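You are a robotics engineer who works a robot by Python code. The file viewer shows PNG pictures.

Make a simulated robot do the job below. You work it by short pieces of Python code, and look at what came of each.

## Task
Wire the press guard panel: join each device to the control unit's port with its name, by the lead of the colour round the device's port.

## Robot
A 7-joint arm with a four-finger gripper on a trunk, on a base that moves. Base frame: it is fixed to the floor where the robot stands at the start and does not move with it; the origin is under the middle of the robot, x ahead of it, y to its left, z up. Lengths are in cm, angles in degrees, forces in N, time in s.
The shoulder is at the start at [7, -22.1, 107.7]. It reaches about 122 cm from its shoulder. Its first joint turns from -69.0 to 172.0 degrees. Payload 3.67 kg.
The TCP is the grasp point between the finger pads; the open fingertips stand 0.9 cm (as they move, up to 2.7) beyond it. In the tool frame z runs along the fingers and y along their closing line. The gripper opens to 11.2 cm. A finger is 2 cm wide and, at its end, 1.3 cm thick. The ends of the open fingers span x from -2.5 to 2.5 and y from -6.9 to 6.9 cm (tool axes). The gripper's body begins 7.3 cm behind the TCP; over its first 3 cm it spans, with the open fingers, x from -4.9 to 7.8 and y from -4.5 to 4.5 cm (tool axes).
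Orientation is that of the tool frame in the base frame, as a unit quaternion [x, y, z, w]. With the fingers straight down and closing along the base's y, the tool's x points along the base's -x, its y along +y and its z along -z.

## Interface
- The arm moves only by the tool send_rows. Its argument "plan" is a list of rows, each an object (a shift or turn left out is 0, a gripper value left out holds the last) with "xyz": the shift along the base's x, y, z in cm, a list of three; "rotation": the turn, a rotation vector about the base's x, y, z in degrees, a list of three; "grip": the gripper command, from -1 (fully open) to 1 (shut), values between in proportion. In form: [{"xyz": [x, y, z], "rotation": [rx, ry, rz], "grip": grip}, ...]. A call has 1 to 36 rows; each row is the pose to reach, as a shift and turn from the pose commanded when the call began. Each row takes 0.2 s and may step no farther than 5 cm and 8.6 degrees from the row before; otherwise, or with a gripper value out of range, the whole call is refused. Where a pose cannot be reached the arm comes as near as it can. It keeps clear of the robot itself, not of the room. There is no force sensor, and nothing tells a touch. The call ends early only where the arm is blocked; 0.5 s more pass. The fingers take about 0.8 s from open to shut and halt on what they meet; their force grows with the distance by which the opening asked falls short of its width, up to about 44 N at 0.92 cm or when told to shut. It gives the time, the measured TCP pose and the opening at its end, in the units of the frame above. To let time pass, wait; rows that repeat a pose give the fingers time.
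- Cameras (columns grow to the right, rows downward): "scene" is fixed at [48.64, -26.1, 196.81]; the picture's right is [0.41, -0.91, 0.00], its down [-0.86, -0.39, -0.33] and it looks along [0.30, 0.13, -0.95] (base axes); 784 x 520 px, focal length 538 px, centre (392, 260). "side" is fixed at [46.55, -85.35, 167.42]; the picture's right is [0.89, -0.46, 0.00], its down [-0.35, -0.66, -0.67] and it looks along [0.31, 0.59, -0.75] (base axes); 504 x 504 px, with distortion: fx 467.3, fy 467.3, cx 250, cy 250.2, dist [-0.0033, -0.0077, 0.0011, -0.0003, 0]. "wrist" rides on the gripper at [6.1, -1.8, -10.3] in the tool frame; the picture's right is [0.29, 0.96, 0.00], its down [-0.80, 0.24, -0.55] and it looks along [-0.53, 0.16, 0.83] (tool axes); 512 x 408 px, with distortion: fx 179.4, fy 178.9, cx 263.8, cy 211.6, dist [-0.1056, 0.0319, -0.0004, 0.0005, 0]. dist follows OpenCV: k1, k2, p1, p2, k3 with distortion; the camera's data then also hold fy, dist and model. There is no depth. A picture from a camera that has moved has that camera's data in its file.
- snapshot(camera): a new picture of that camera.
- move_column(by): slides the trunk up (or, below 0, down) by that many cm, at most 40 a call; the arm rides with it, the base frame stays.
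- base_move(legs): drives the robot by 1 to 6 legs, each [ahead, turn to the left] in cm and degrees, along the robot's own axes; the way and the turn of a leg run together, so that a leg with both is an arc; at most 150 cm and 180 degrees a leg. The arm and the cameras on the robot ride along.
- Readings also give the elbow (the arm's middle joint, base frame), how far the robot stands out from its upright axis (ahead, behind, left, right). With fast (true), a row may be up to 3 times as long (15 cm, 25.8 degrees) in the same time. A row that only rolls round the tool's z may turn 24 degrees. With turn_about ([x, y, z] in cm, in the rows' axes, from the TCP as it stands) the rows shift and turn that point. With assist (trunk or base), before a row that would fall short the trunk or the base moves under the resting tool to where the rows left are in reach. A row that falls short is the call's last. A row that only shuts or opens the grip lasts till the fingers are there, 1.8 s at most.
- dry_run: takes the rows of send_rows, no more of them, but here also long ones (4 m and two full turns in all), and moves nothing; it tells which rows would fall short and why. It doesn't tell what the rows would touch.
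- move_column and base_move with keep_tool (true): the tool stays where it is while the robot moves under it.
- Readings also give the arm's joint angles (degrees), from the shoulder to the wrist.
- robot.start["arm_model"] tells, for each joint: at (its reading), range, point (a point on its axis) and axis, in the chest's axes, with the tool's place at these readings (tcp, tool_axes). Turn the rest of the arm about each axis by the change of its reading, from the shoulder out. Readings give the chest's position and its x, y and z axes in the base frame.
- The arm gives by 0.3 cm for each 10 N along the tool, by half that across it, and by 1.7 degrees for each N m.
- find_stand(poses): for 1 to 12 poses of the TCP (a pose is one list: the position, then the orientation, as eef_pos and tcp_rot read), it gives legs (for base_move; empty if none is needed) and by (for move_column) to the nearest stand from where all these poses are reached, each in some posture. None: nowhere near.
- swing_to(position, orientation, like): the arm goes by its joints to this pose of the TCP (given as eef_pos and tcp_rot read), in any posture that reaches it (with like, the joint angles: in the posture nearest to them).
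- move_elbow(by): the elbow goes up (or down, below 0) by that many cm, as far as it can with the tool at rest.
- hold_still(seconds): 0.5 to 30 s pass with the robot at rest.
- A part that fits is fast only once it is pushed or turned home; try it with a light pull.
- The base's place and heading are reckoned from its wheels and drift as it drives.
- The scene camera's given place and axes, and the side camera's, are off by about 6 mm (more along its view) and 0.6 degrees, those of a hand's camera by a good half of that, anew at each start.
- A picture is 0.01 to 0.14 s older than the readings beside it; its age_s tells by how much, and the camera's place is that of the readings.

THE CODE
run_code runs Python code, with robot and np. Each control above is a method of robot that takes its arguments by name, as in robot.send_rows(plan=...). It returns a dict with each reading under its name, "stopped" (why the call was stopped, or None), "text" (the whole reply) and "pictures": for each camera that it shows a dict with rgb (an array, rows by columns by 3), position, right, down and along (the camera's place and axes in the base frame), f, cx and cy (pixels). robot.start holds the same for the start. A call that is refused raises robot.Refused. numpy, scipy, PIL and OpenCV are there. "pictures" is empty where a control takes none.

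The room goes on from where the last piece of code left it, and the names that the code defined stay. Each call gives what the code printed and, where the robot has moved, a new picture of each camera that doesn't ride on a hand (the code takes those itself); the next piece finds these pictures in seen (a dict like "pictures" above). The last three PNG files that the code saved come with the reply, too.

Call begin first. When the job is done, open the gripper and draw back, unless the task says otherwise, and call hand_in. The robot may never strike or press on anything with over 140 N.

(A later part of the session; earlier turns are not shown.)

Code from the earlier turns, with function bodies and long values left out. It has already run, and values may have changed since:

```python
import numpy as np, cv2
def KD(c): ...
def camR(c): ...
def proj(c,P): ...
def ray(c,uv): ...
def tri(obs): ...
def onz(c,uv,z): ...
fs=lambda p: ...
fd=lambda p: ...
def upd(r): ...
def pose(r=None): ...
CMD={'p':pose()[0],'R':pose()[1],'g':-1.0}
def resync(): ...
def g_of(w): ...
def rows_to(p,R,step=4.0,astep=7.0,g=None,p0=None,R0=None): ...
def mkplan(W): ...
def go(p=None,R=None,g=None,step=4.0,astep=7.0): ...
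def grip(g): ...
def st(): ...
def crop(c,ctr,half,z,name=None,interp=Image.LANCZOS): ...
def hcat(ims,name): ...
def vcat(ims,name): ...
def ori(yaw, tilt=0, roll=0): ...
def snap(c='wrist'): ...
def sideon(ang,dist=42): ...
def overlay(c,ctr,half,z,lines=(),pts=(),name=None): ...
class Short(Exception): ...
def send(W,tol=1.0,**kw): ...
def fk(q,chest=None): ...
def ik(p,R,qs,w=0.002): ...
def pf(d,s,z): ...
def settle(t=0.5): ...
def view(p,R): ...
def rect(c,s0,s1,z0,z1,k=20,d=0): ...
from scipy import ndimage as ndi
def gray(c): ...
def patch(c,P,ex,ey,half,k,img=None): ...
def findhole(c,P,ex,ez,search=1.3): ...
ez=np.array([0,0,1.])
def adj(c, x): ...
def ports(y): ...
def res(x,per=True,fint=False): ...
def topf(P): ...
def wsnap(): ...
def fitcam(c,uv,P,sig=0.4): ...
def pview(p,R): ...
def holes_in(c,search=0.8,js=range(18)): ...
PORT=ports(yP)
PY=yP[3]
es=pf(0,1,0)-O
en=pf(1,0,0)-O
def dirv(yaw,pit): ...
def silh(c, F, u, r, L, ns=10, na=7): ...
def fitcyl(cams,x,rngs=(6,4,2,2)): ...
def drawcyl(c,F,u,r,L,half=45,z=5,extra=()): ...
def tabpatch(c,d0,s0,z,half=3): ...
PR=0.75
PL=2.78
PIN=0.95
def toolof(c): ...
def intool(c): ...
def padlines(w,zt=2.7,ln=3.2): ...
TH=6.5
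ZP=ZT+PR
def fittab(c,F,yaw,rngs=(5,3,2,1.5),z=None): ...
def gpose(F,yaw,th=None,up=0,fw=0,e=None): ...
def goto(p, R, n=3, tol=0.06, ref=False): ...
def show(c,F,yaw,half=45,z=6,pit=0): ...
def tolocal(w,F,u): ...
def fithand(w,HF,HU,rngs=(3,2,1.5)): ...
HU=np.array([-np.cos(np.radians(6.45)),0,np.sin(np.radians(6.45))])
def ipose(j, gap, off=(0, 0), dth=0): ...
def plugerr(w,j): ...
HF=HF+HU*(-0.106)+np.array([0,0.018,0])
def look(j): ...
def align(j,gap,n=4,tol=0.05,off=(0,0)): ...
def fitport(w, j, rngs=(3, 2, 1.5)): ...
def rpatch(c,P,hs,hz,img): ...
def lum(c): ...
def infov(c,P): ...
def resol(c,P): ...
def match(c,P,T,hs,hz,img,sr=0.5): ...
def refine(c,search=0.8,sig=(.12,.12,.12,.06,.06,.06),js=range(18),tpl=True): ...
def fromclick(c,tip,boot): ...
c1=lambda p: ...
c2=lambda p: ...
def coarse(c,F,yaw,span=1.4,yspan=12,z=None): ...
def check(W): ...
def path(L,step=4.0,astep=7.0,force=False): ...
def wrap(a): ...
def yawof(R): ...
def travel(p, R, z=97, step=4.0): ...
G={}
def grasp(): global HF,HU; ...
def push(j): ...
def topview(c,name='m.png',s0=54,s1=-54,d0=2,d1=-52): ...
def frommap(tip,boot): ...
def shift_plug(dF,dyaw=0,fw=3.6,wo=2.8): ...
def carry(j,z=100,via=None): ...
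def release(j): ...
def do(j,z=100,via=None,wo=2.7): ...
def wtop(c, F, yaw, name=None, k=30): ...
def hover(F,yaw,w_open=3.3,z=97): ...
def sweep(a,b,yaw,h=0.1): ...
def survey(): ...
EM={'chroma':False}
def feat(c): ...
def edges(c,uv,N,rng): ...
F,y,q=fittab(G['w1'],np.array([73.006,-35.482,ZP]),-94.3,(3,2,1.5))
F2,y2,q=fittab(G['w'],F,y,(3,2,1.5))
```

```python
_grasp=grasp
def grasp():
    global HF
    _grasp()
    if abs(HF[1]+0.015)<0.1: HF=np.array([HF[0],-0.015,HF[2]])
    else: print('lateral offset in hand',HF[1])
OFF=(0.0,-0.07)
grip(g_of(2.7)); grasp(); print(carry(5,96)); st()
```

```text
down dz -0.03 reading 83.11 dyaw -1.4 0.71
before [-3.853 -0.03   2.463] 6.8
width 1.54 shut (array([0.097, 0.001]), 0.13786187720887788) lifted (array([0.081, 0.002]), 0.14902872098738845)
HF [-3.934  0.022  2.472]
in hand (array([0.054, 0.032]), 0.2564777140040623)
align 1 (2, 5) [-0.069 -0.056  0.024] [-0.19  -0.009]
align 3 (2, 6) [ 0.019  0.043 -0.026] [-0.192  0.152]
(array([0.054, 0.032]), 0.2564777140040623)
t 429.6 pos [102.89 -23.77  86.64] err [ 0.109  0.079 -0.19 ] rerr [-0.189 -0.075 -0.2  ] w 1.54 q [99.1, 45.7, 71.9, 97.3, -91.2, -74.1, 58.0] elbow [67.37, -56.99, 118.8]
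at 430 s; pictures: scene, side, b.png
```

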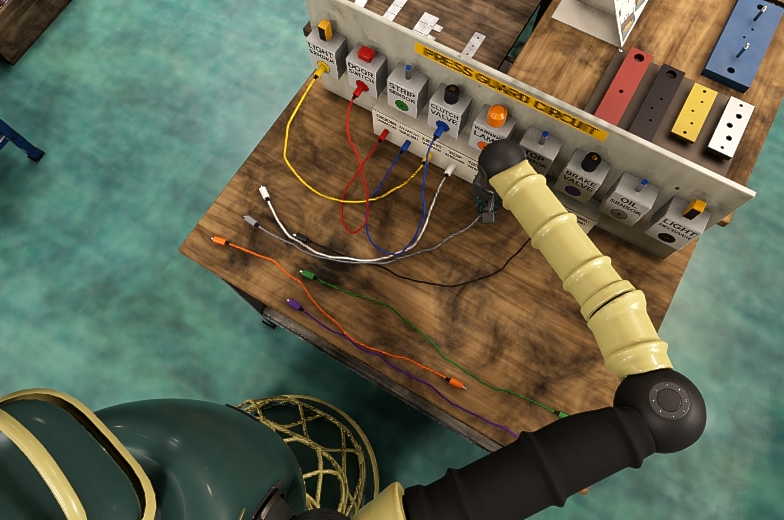

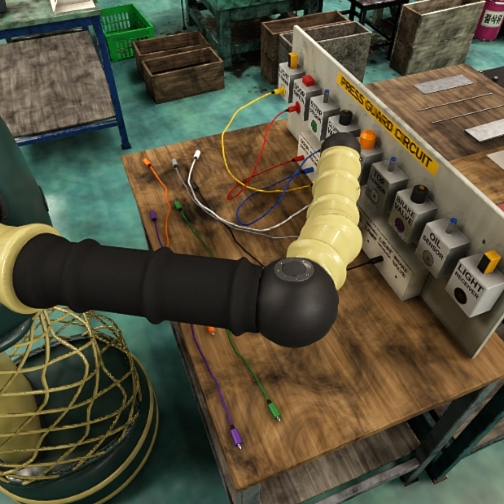

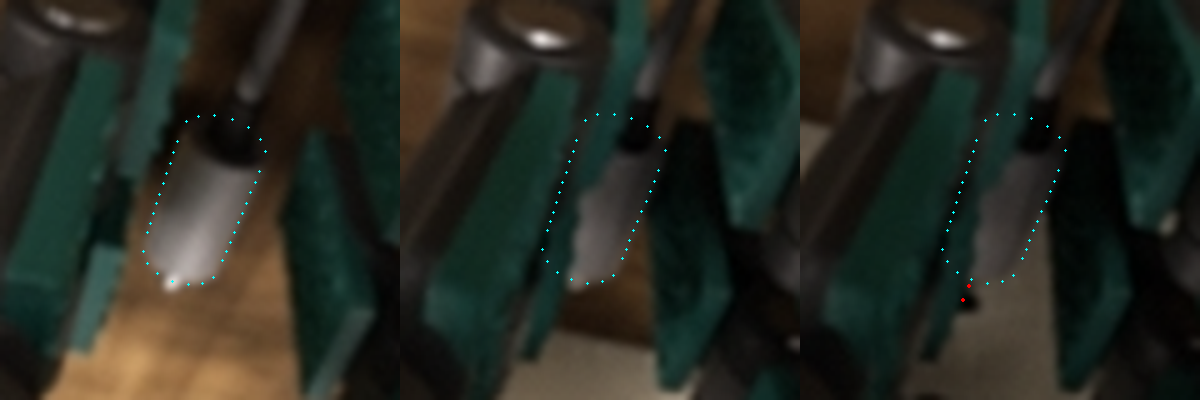

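```python
if push(5):
    release(5); EM['chroma']=False
    hover(*frommap((1461,594),(1392,599)),z=95)
st()
```

```text
adv 0.25 tip [ 0.219  0.007 -0.023] [-0.3   0.09] slip [-0.12  0.06] (2, 7) 1.54
 adv 0.6 tip [ 0.451  0.009 -0.026] [-0.28 -0.09] slip [-0.12  0.12] (2, 7) 1.54
 adv 0.95 tip [ 0.599  0.01  -0.023] [-0.26 -0.27] slip [-0.16  0.18] (2, 7) 1.54
 adv 1.25 tip [ 0.932  0.004 -0.021] [-0.29 -0.25] slip [-0.2   0.26] (2, 7) 1.54
 adv 1.5 tip [ 1.019  0.005 -0.019] [-0.32 -0.43] slip [-0.31  0.17] (2, 7) 1.54
 adv 1.7 tip [ 1.023  0.005 -0.027] [-0.29 -0.8 ] slip [-0.21  0.11] (2, 7) 1.54
 pull tip [ 1.016 -0.    -0.008] [-0.29  0.43]
gap (0.058, 0.08)
plug at [-37.7 -42.5  80.9] yaw to panel -86
v1 [ 66.951 -56.579  80.94 ] -90.9 8.7 0.88
v2 [ 66.956 -56.603  80.94 ] -90.8 0.79 along 0.02
t 443.2 pos [ 67.   -52.33  84.85] err [-0.018 -0.041 -0.067] rerr [ 0.178  0.258 -0.257] w 3.3 q [107.8, 97.3, 64.4, 131.5, -102.1, -89.5, 126.2] elbow [25.89, -74.07, 110.9]
at 443 s; pictures: scene, side, b.png, a.png
```

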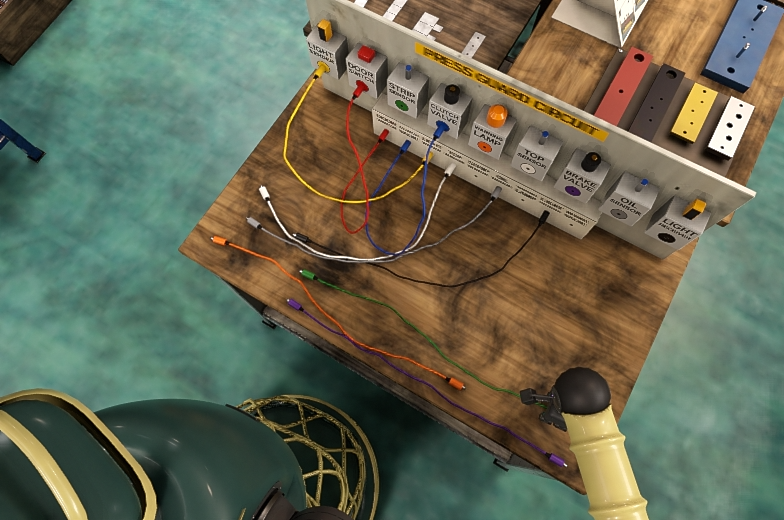

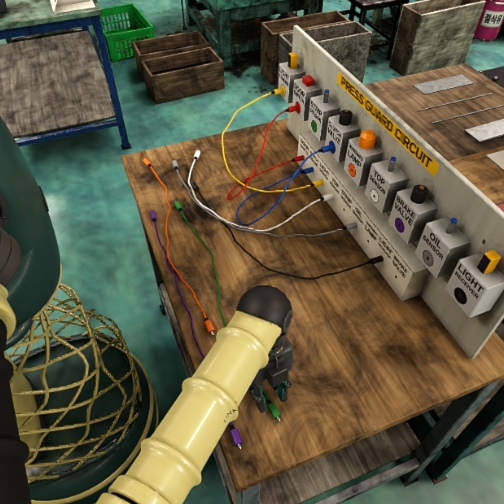

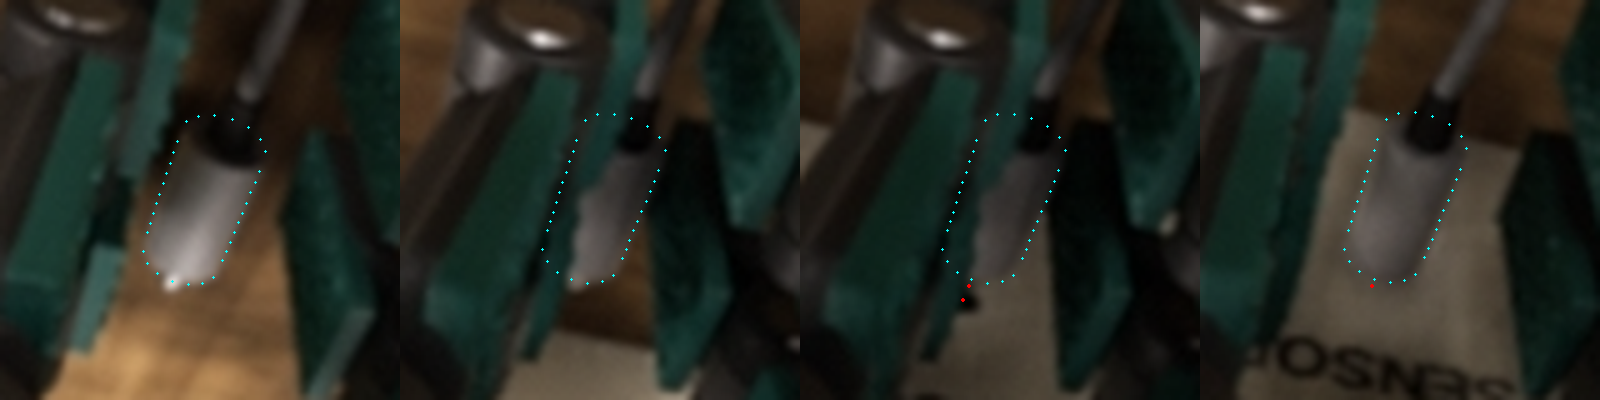

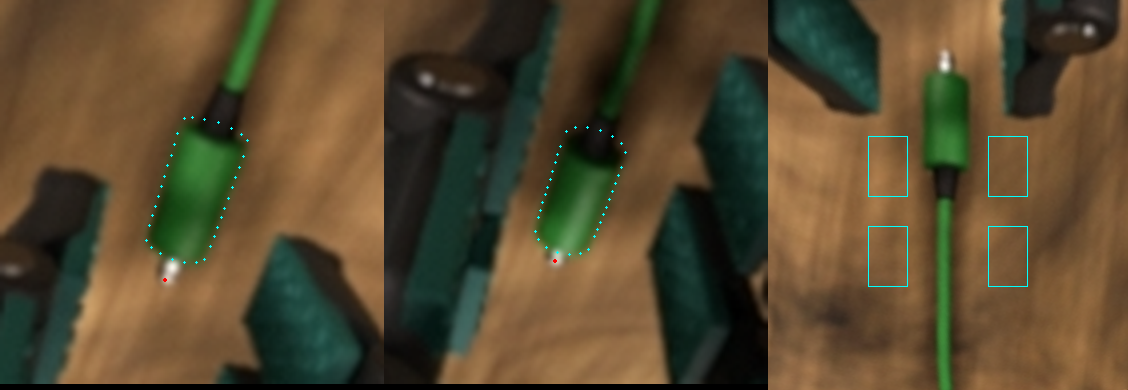

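```python
do(4,via=[(-26,-30,98,-60),(-16,-10,98,-10),(-13,-1,92,0)])
```

```text
down dz 0.12 reading 83.14 dyaw 1.6 0.76
before [-3.973 -0.096  2.461] 6.67
width 1.54 shut (array([ 0.114, -0.049]), 0.09011877147856079) lifted (array([ 0.103, -0.053]), 0.11693845707572387)
HF [-4.075 -0.033  2.473]
in hand (array([ 0.163, -0.058]), 0.2999864546632207)
align 2 (1, 6) [ 0.069  0.022 -0.025] [-0.1   -0.124]
align 2 (1, 6) [ 0.008  0.009 -0.011] [-0.189 -0.089]
slipped?
at 457 s; pictures: scene, side, b.png
```

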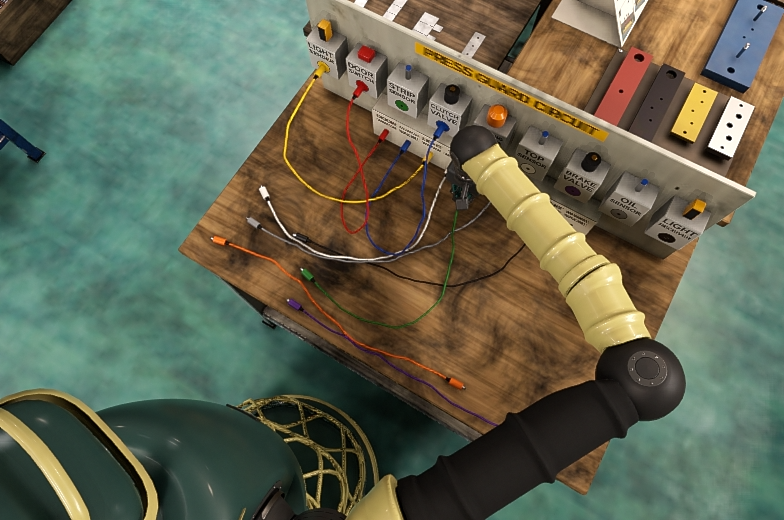

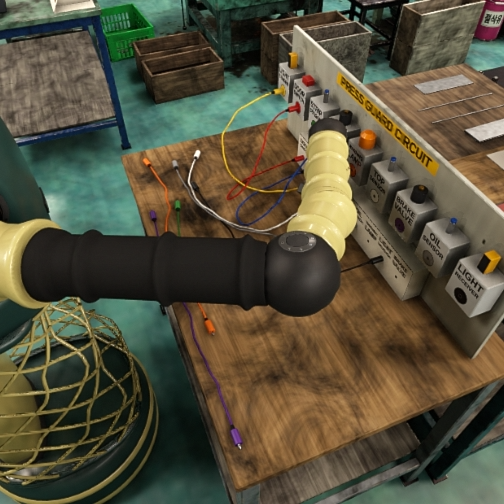

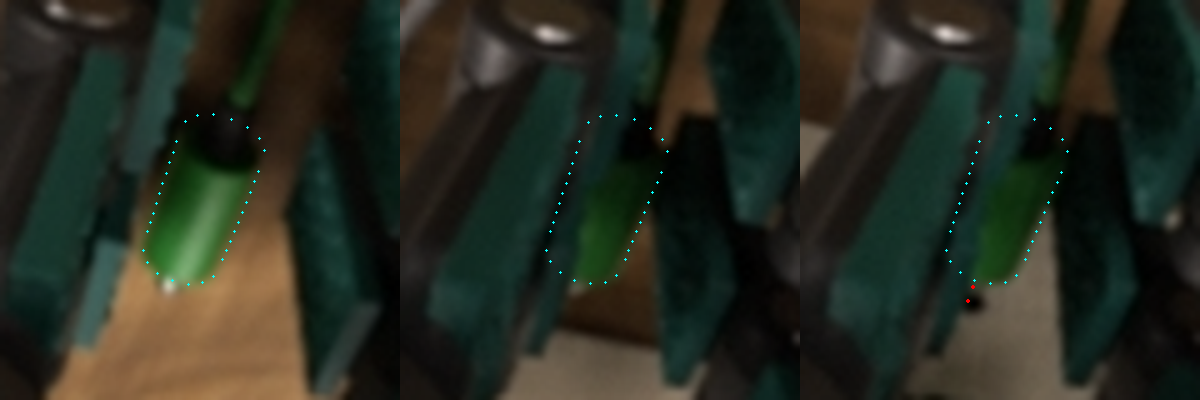

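```python
fh=fithand(G['wl'],HF,HU); print(fh)
if np.abs(fh[0]).max()<0.12 and push(4):
    release(4)
    hover(*frommap((1123,677),(1055,680)),z=95)
st()
```

```text
(array([ 0.009, -0.06 ]), 0.08209571544425551)
 adv 0.25 tip [ 0.116  0.005 -0.081] [-0.11 -0.33] slip [ 0.01 -0.04] (1, 5) 1.54
 adv 0.6 tip [ 0.354  0.006 -0.081] [-0.06 -0.48] slip [ 0.04 -0.04] (1, 7) 1.54
 adv 0.95 tip [ 0.501  0.002 -0.081] [-0.13 -0.6 ] slip [ 0.05 -0.04] (1, 8) 1.54
 adv 1.25 tip [ 0.908  0.002 -0.07 ] [-0.36 -0.44] slip [ 0.07 -0.06] (1, 8) 1.54
 adv 1.5 tip [ 0.937 -0.001 -0.074] [-0.24 -0.67] slip [ 0.08 -0.06] (1, 8) 1.54
 pull tip [ 0.924  0.004 -0.061] [-0.24  0.31]
gap (0.026, 0.22)
plug at [-43.2 -20.   80.9] yaw to panel -87
DRY would fall short: row 14, 15, 16, 17 (row 14: joint 4 at its end (1 is at the shoulder); short by 2.2 cm and 4.0 degrees; the last pose is in reach with the trunk moved by 10.0 cm; with assist the robot looks for a place from which the rows are in reach)
Traceback (most recent call last):
  File "code56", line 5, in <module>
    hover(*frommap((1123,677),(1055,680)),z=95)
    ~~~~~^^^^^^^^^^^^^^^^^^^^^^^^^^^^^^^^^^^^^^
  File "code45", line 4, in hover
    p,R=gpose(F,yaw,up=3.5,fw=4.5); travel(p,R,z); w1=wsnap()
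                                    ~~~~~~^^^^^^^
  File "code30", line 51, in travel
    return path(L,step)
  File "code30", line 38, in path
    if not force and not check(W): raise Short()
                                   ^^^^^^^^^^^^^
Short
at 464 s; pictures: scene, side, b.png
```

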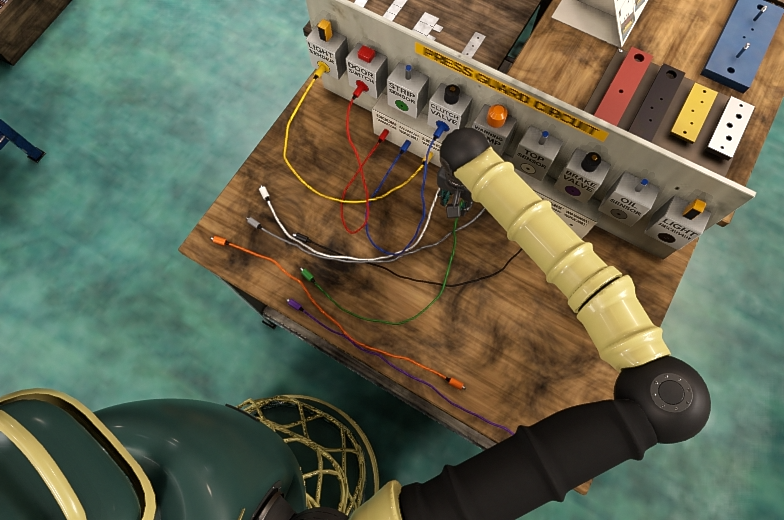

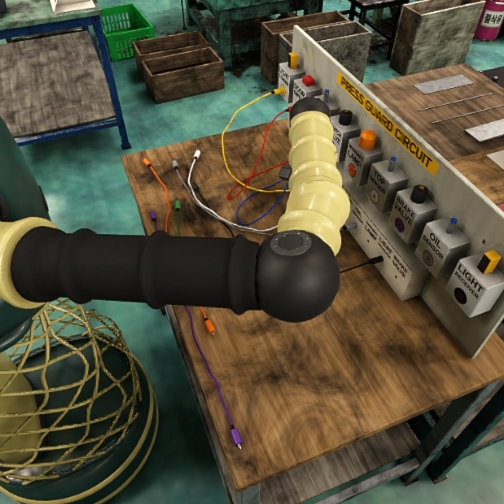

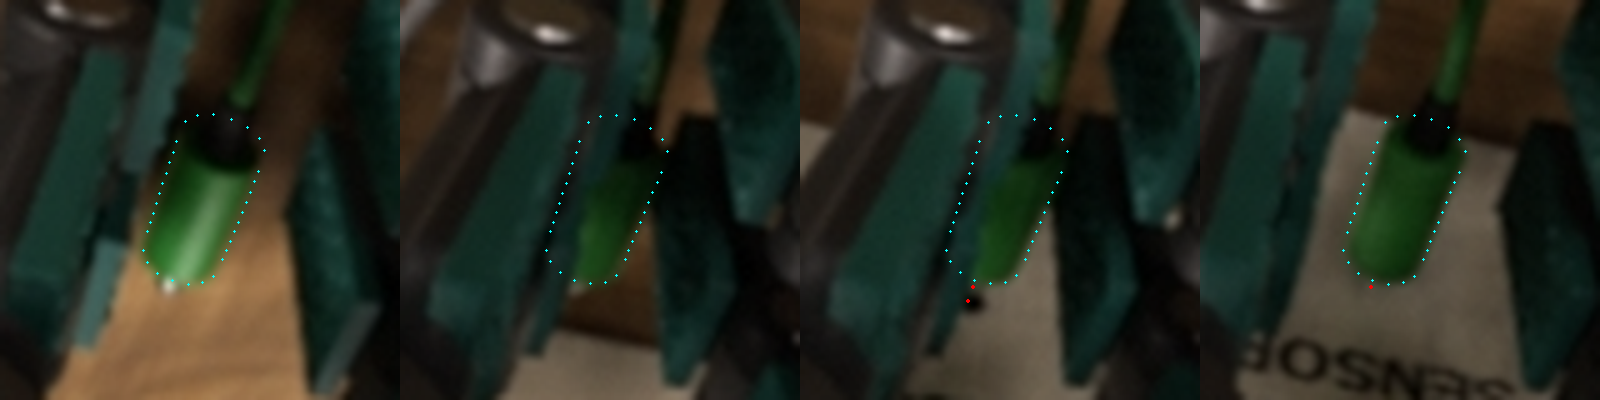

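```python
go(pf(-22,-10,96),ori(PY-20,TH))
upd(robot.move_column(by=15,keep_tool=True)); st()
hover(*frommap((1123,677),(1055,680)),z=92); st()
```

```text
t 468.2 pos [ 86.15 -26.04  95.8 ] err [ 0.263  0.017 -0.2  ] rerr [ 0.032  0.133 -0.161] w 3.23 q [97.9, 57.0, 66.9, 120.1, -101.2, -73.8, 91.1] elbow [59.67, -63.81, 131.7]
plug at [-43.2 -20.   80.9] yaw to panel -87
v1 [ 63.939 -33.591  80.94 ] -93.7 7.6 0.82
v2 [ 63.821 -33.613  80.94 ] -92.9 0.76 along 0.03
t 472.4 pos [ 64.47 -29.2   84.83] err [ 0.258  0.108 -0.087] rerr [ 0.175  0.102 -0.164] w 3.23 q [86.9, 67.6, 59.0, 138.8, -118.6, -75.8, 170.6] elbow [51.31, -69.02, 125.34]
at 472 s; pictures: scene, side, a.png
```

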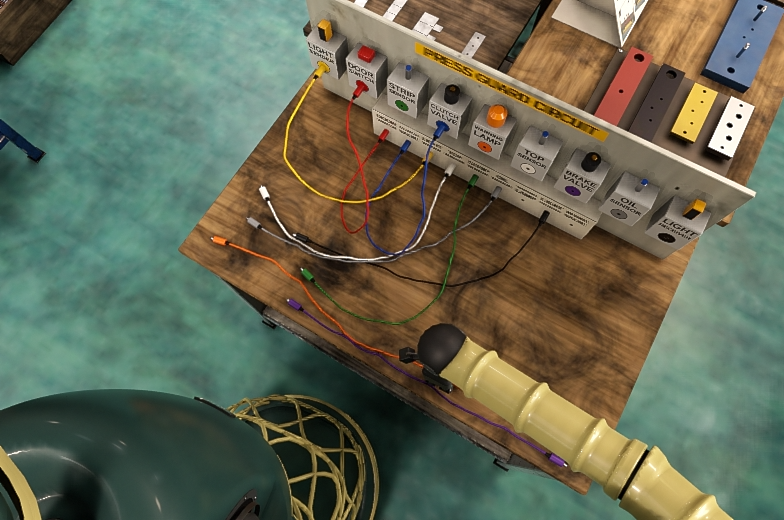

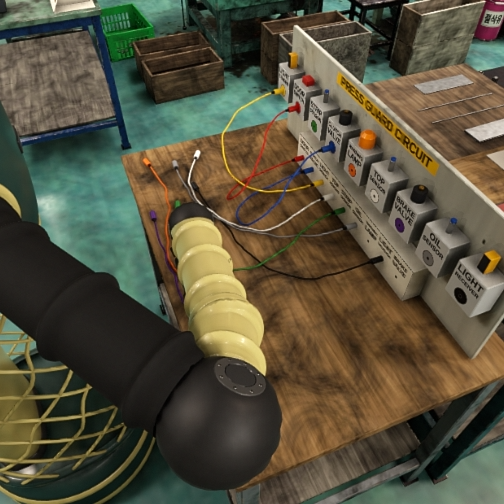

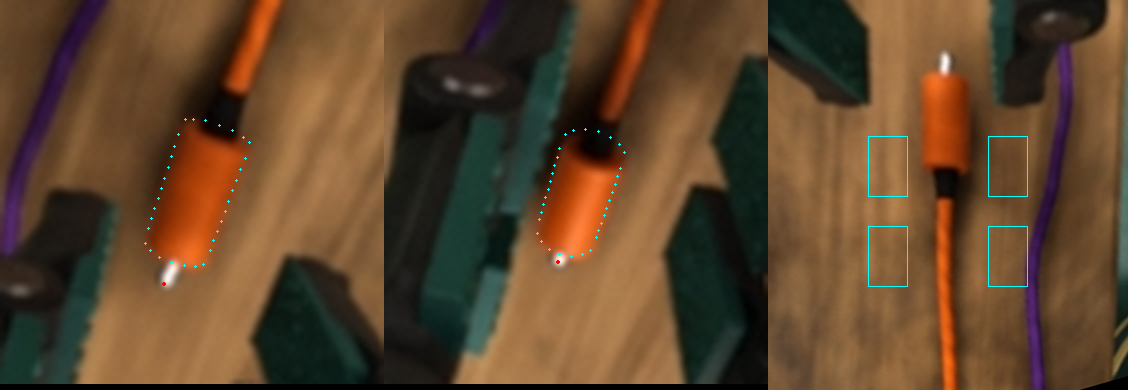

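```python
def do(j,z=100,via=None,wo=2.7):
    grip(g_of(wo)); grasp(); fh=carry(j,z,via)
    if np.abs(fh[0]).max()>0.15:
        fh=fithand(G['wl'],HF,HU); print('again',fh)
        if np.abs(fh[0]).max()>0.15: print('slipped?'); return False
    if push(j): release(j); st(); return True
    return False
do(6,via=[(-36,-14,100,-70),(-26,-12,106,-30),(-15,-12,96,0)],wo=2.3)
```

```text
down dz -0.1 reading 83.03 dyaw 1.3 0.71
before [-3.997  0.019  2.466] 6.68
width 1.52 shut (array([ 0.166, -0.005]), 0.09306104526634928) lifted (array([ 0.156, -0.025]), 0.1656599972274353)
HF [-4.152 -0.005  2.484]
in hand (array([0.068, 0.021]), 0.08099842302373336)
align 1 (1, 6) [-0.015  0.029 -0.011] [-0.111 -0.055]
align 1 (1, 7) [ 0.016 -0.011  0.037] [-0.137  0.019]
 adv 0.25 tip [ 0.212  0.01  -0.035] [-0.02  0.06] slip [ 0.04 -0.05] (1, 7) 1.52
 adv 0.6 tip [ 0.39   0.01  -0.033] [-0.01 -0.16] slip [0.03 0.03] (1, 6) 1.52
 adv 0.95 tip [ 0.725 -0.002 -0.04 ] [ 0.01 -0.43] slip [0.03 0.03] (1, 7) 1.52
 adv 1.25 tip [ 0.924  0.014 -0.029] [-0.08 -0.39] slip [-0.03  0.02] (1, 7) 1.52
 adv 1.5 tip [ 0.948  0.002 -0.039] [ 0.01 -0.65] slip [-0.04  0.02] (1, 7) 1.52
 pull tip [ 0.938 -0.    -0.025] [0.08 0.04]
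gap (0.049, 0.29)
t 492.7 pos [ 97.52 -29.16  92.62] err [ 0.395  0.247 -0.174] rerr [ 0.026 -0.091 -0.073] w 3.16 q [100.3, 52.1, 63.1, 104.2, -94.5, -66.7, 58.8] elbow [62.85, -60.9, 131.08]
at 493 s; pictures: scene, side, b.png
```

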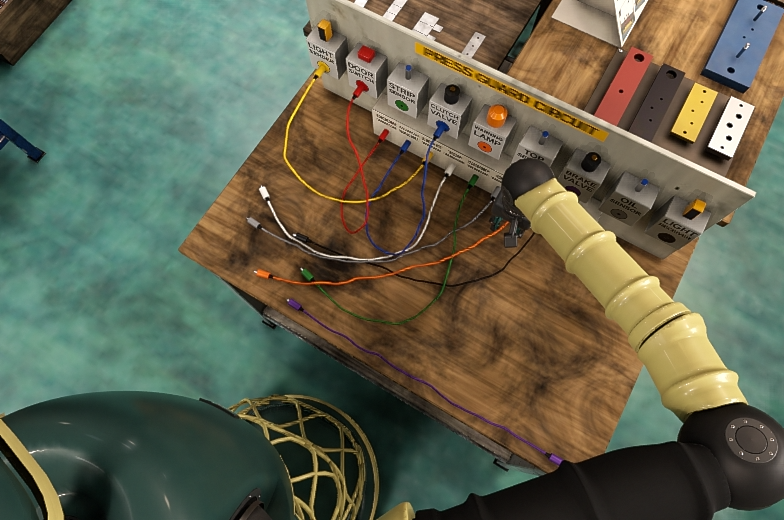

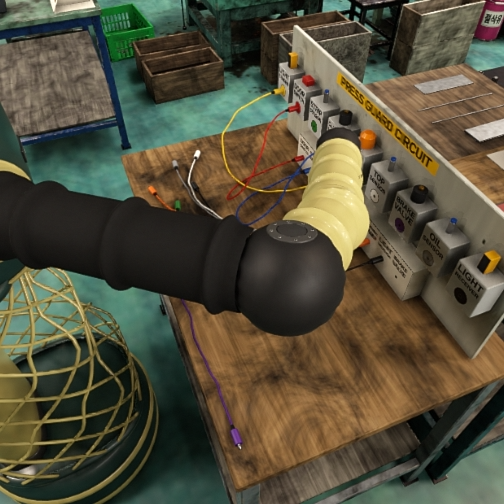

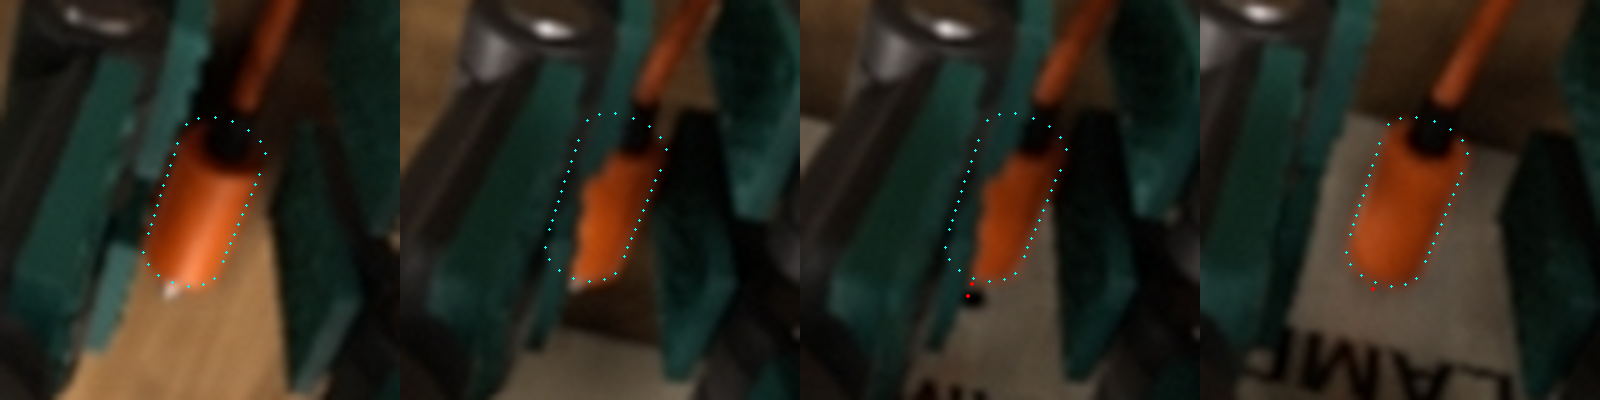

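```python
CMD['p']=CMD['p']+[0.2,0.15,-0.15]
hover(*frommap((1490,722),(1421,723)),z=95); st()
```

```text
plug at [-46.1 -44.4  80.9] yaw to panel -89
v1 [ 57.988 -57.551  80.94 ] -95.7 7.2 0.82
v2 [ 58.052 -57.773  80.94 ] -94.5 0.76 along 0.21
t 499.6 pos [ 58.58 -53.42  85.02] err [ 0.168 -0.139  0.103] rerr [ 0.268  0.394 -0.044] w 3.29 q [101.2, 104.8, 52.9, 134.2, -115.8, -77.9, 130.1] elbow [18.79, -73.08, 121.96]
at 500 s; pictures: scene, side, a.png
```

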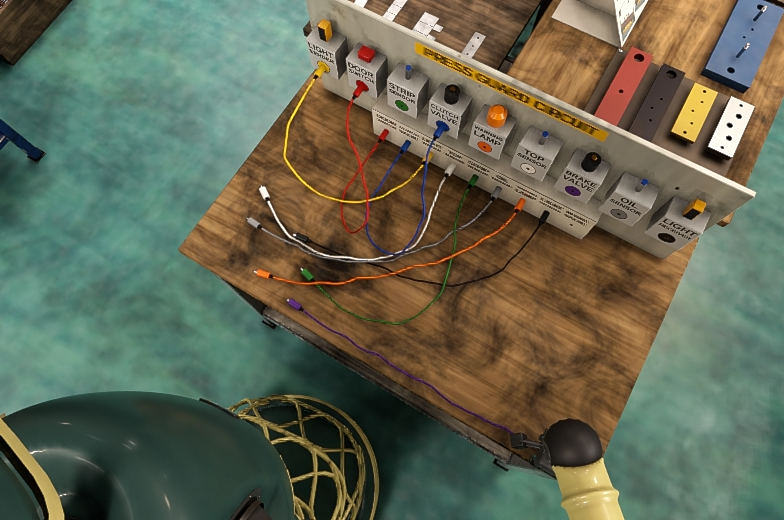

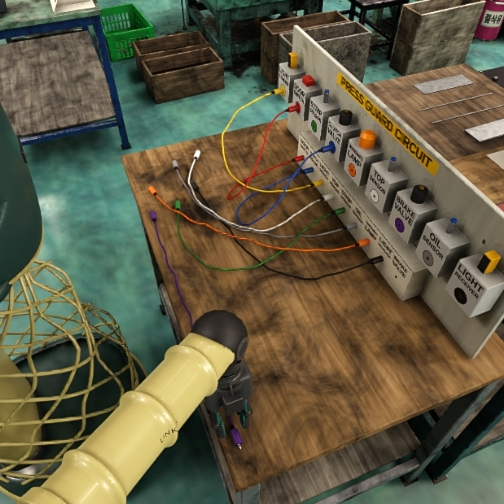

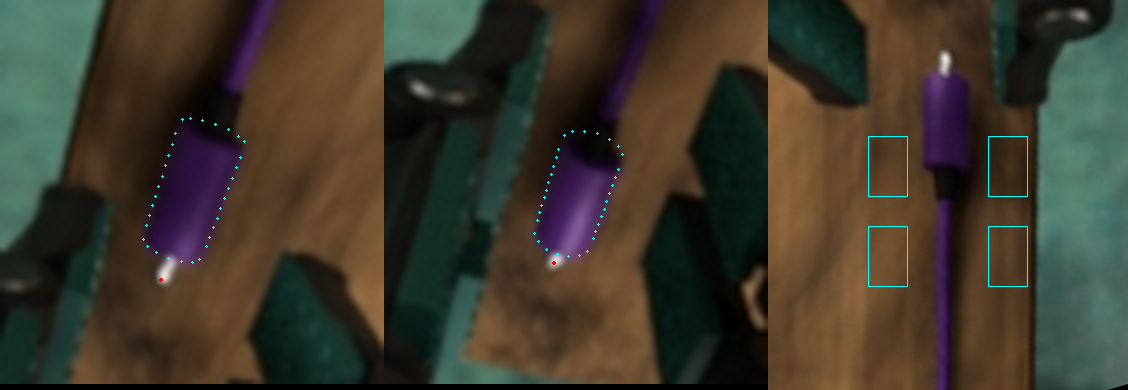

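```python
if do(8,via=[(-36,-41,92,-75),(-24,-34,95,-40),(-14,-25,92,0)]): survey()
```

```text
down dz 0.08 reading 82.95 dyaw -2.8 0.32
before [-4.243 -0.102  2.501] 6.74
width 1.51 shut (array([-0.079, -0.332]), 0.09046951284339041) lifted (array([-0.031, -0.32 ]), 0.12015664596015699)
HF [-4.212 -0.3    2.497]
lateral offset in hand -0.2995862551692009
in hand (array([-0.28 ,  0.228]), 0.18904569251561684)
align 2 (0, 1) [ 0.061  0.016 -0.012] [0.203 0.076]
align 1 (0, 2) [-0.057  0.033 -0.015] [0.126 0.221]
again (array([-0.276,  0.219]), 0.14529658323494768)
slipped?
at 513 s; pictures: scene, side, b.png
```

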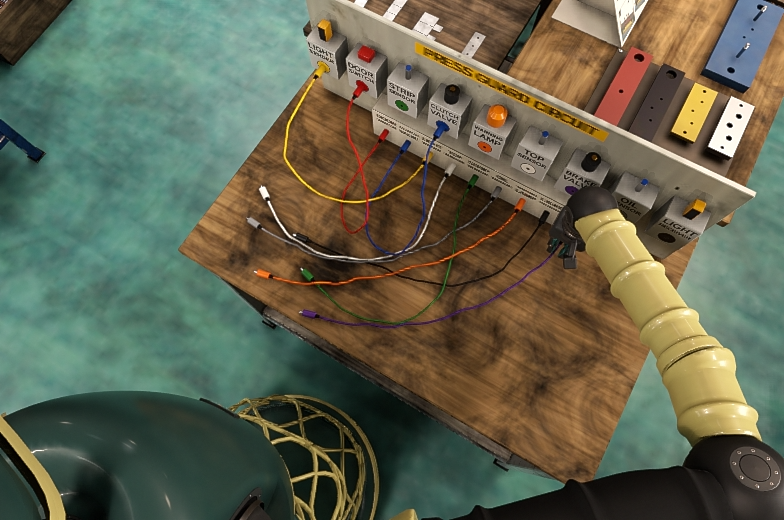

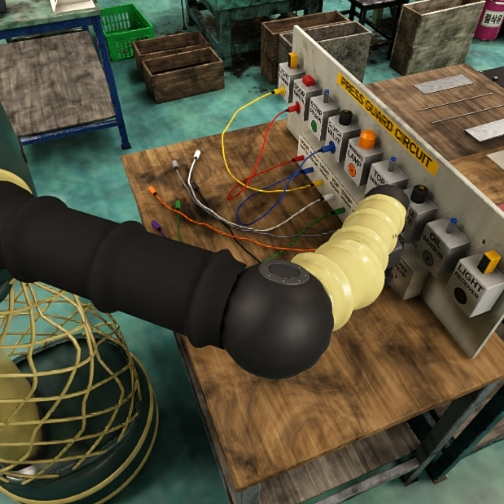

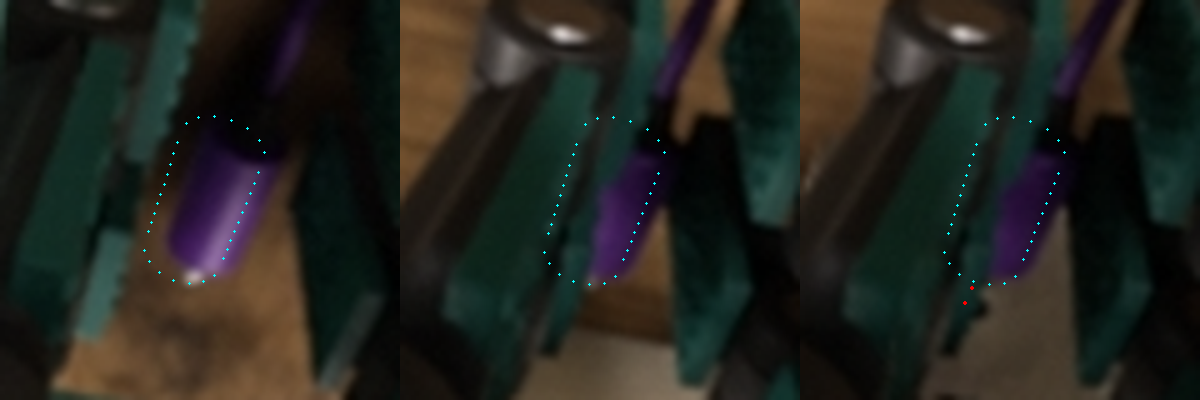

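```python
HF=HF+HU*(-0.27); HF[1]=-0.015; print(HF)
for gap in (4.5,3.0):
    w=look(8); e,a=plugerr(w,8); go(CMD['p']-(en*(e[0]-(PIN-gap))+es*(e[1]-OFF[0])+ez*(e[2]-OFF[1])),step=1.5)
    w0=wsnap(); a=refine(w0,js=[8]); b=refine(w0,js=[]); print(gap,a['nh'],plugerr(a,8)[0],b['nh'],plugerr(b,8)[0],'raw',plugerr(w0,8)[0],fithand(w0,HF,HU))
i0=overlay(a,proj(a,PORT[8])[0],40,5,pts=[([PORT[8]],'red')])
w=align(8,1.7,2,0.08,OFF); w=align(8,1.3,4,0.05,OFF)
pt,Rt=toolof(w);Fw=pt+Rt.apply(HF);uw=Rt.apply(HU)
G['ims']=[i0,drawcyl(w,Fw,uw,PR,PL,40,5,[Fw+uw*PIN,PORT[8]])]; hcat(G['ims']+[crop(w,(256,204),(256,204),1)],'b.png')
```

```text
[-3.944 -0.015  2.466]
4.5 (0, 0) [-3.574  0.051 -0.033] (0, 0) [-3.574  0.051 -0.033] raw [-3.574  0.051 -0.033] (array([-0.021, -0.066]), 0.16774817302197578)
3.0 (0, 0) [-1.919 -0.131 -0.142] (0, 0) [-1.919 -0.131 -0.142] raw [-1.919 -0.131 -0.142] (array([-0.025, -0.059]), 0.17077954612438018)
align 2 (0, 3) [-0.081 -0.019  0.093] [0.105 0.089]
align 2 (0, 3) [-0.011  0.045  0.039] [0.132 0.066]
at 517 s; pictures: scene, side, b.png
```

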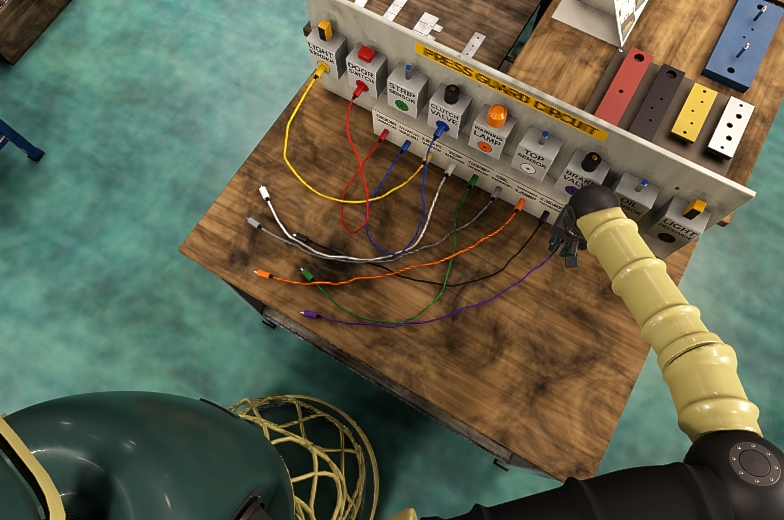

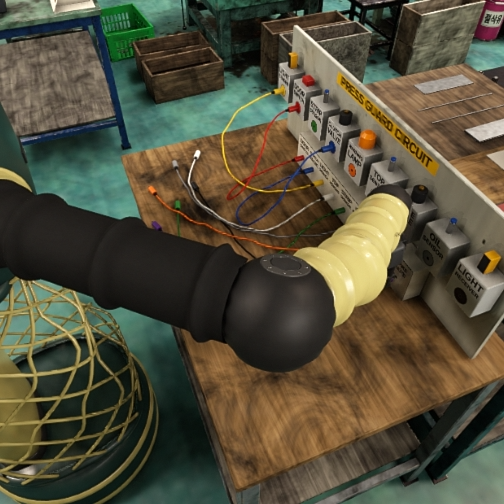

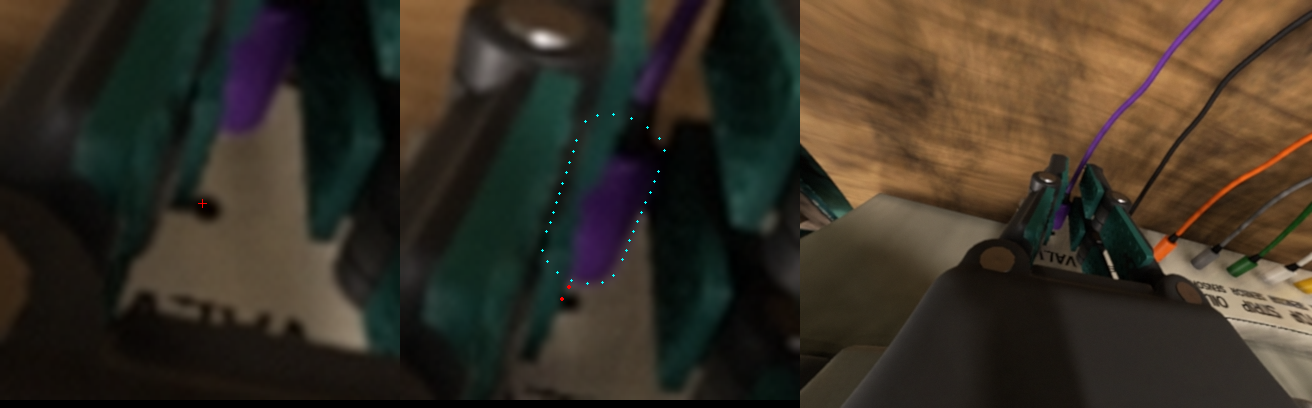

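```python
if push(8): release(8); survey()
```

```text
adv 0.25 tip [ 0.254  0.09  -0.076] [ 0.33 -0.16] slip [ 0.07 -0.07] (0, 2) 1.51
 adv 0.6 tip [ 0.386  0.044 -0.06 ] [ 0.2  -0.08] slip [ 0.06 -0.08] (0, 3) 1.51
 adv 0.95 tip [ 0.606  0.132 -0.084] [ 0.43 -0.46] slip [ 0.04 -0.08] (0, 3) 1.51
 adv 1.25 tip [ 0.992  0.126 -0.11 ] [ 0.38 -0.52] slip [ 0.04 -0.06] (0, 3) 1.51
 adv 1.5 tip [ 0.988  0.111 -0.074] [ 0.29 -0.74] slip [ 0.05 -0.05] (0, 3) 1.51
 pull tip [ 0.993  0.104 -0.077] [0.26 0.01]
gap (0.018, 0.28)
t 526.3 pos [ 81.58 -66.42 107.83] err [ 0.12  -0.609 -0.17 ] rerr [ 0.425 -0.194 -0.133] w 3.18 q [125.0, 90.0, 60.3, 105.8, -92.8, -90.0, 42.0] elbow [32.27, -74.15, 125.89]
at 526 s; pictures: scene, side, b.png, m.png
```

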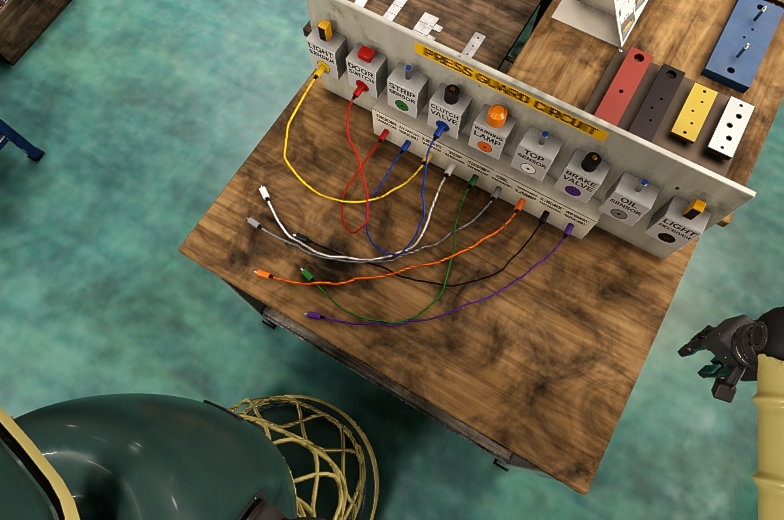

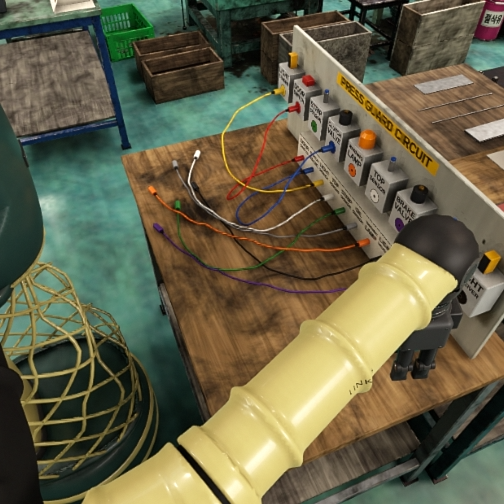

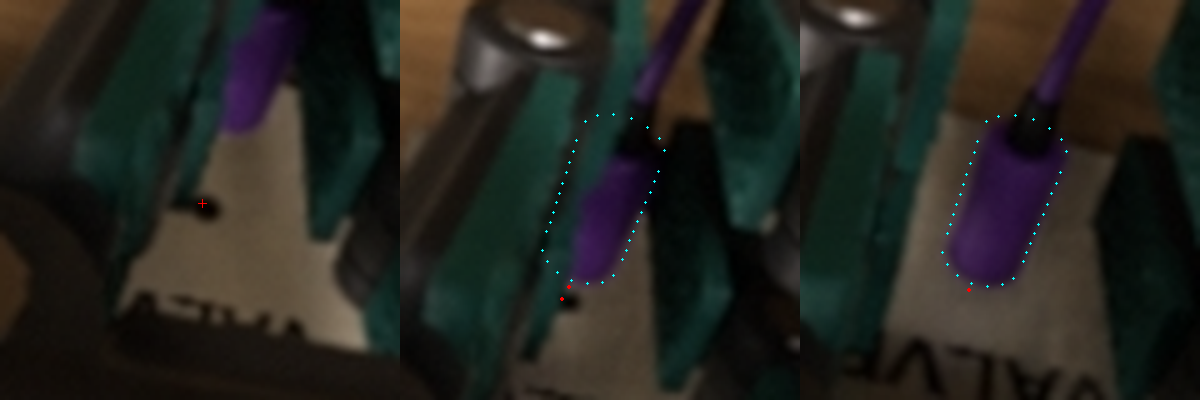

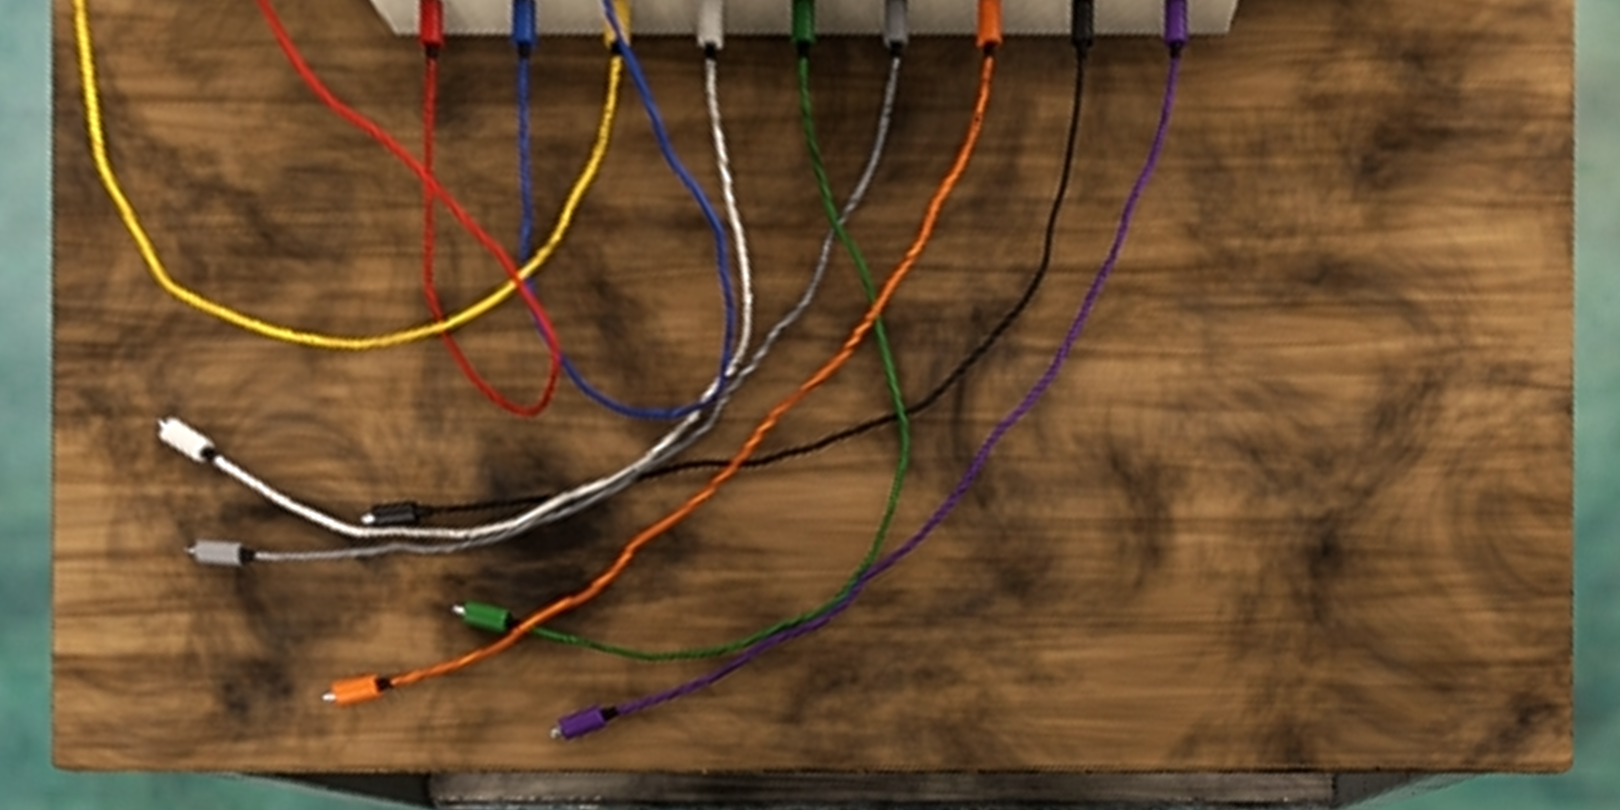

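```python
EM['chroma']=True
F,y=frommap((186,551),(254,555))
travel(pf(-30,8,104),ori(PY+70,TH+10),106); wv=wsnap()
hover(F,y,z=100); st()
hcat([crop(wv,(256,150),(256,150),2),crop(G['w1'],(256,100),(150,100),3)],'w.png')
```

```text
plug at [-34.8  40.7  80.9] yaw to panel 87
v1 [78.843 25.691 80.94 ] 76.2 10.3 0.62
v2 [78.908 25.84  80.94 ] 77.6 0.68 along 0.16
t 535.9 pos [77.71 21.5  85.02] err [-0.111 -0.023  0.103] rerr [0.117 0.03  0.104] w 3.23 q [95.9, 5.1, 62.9, 106.0, -94.7, -56.8, 25.0] elbow [80.57, -23.46, 128.9]
at 536 s; pictures: scene, side, a.png, w.png
```

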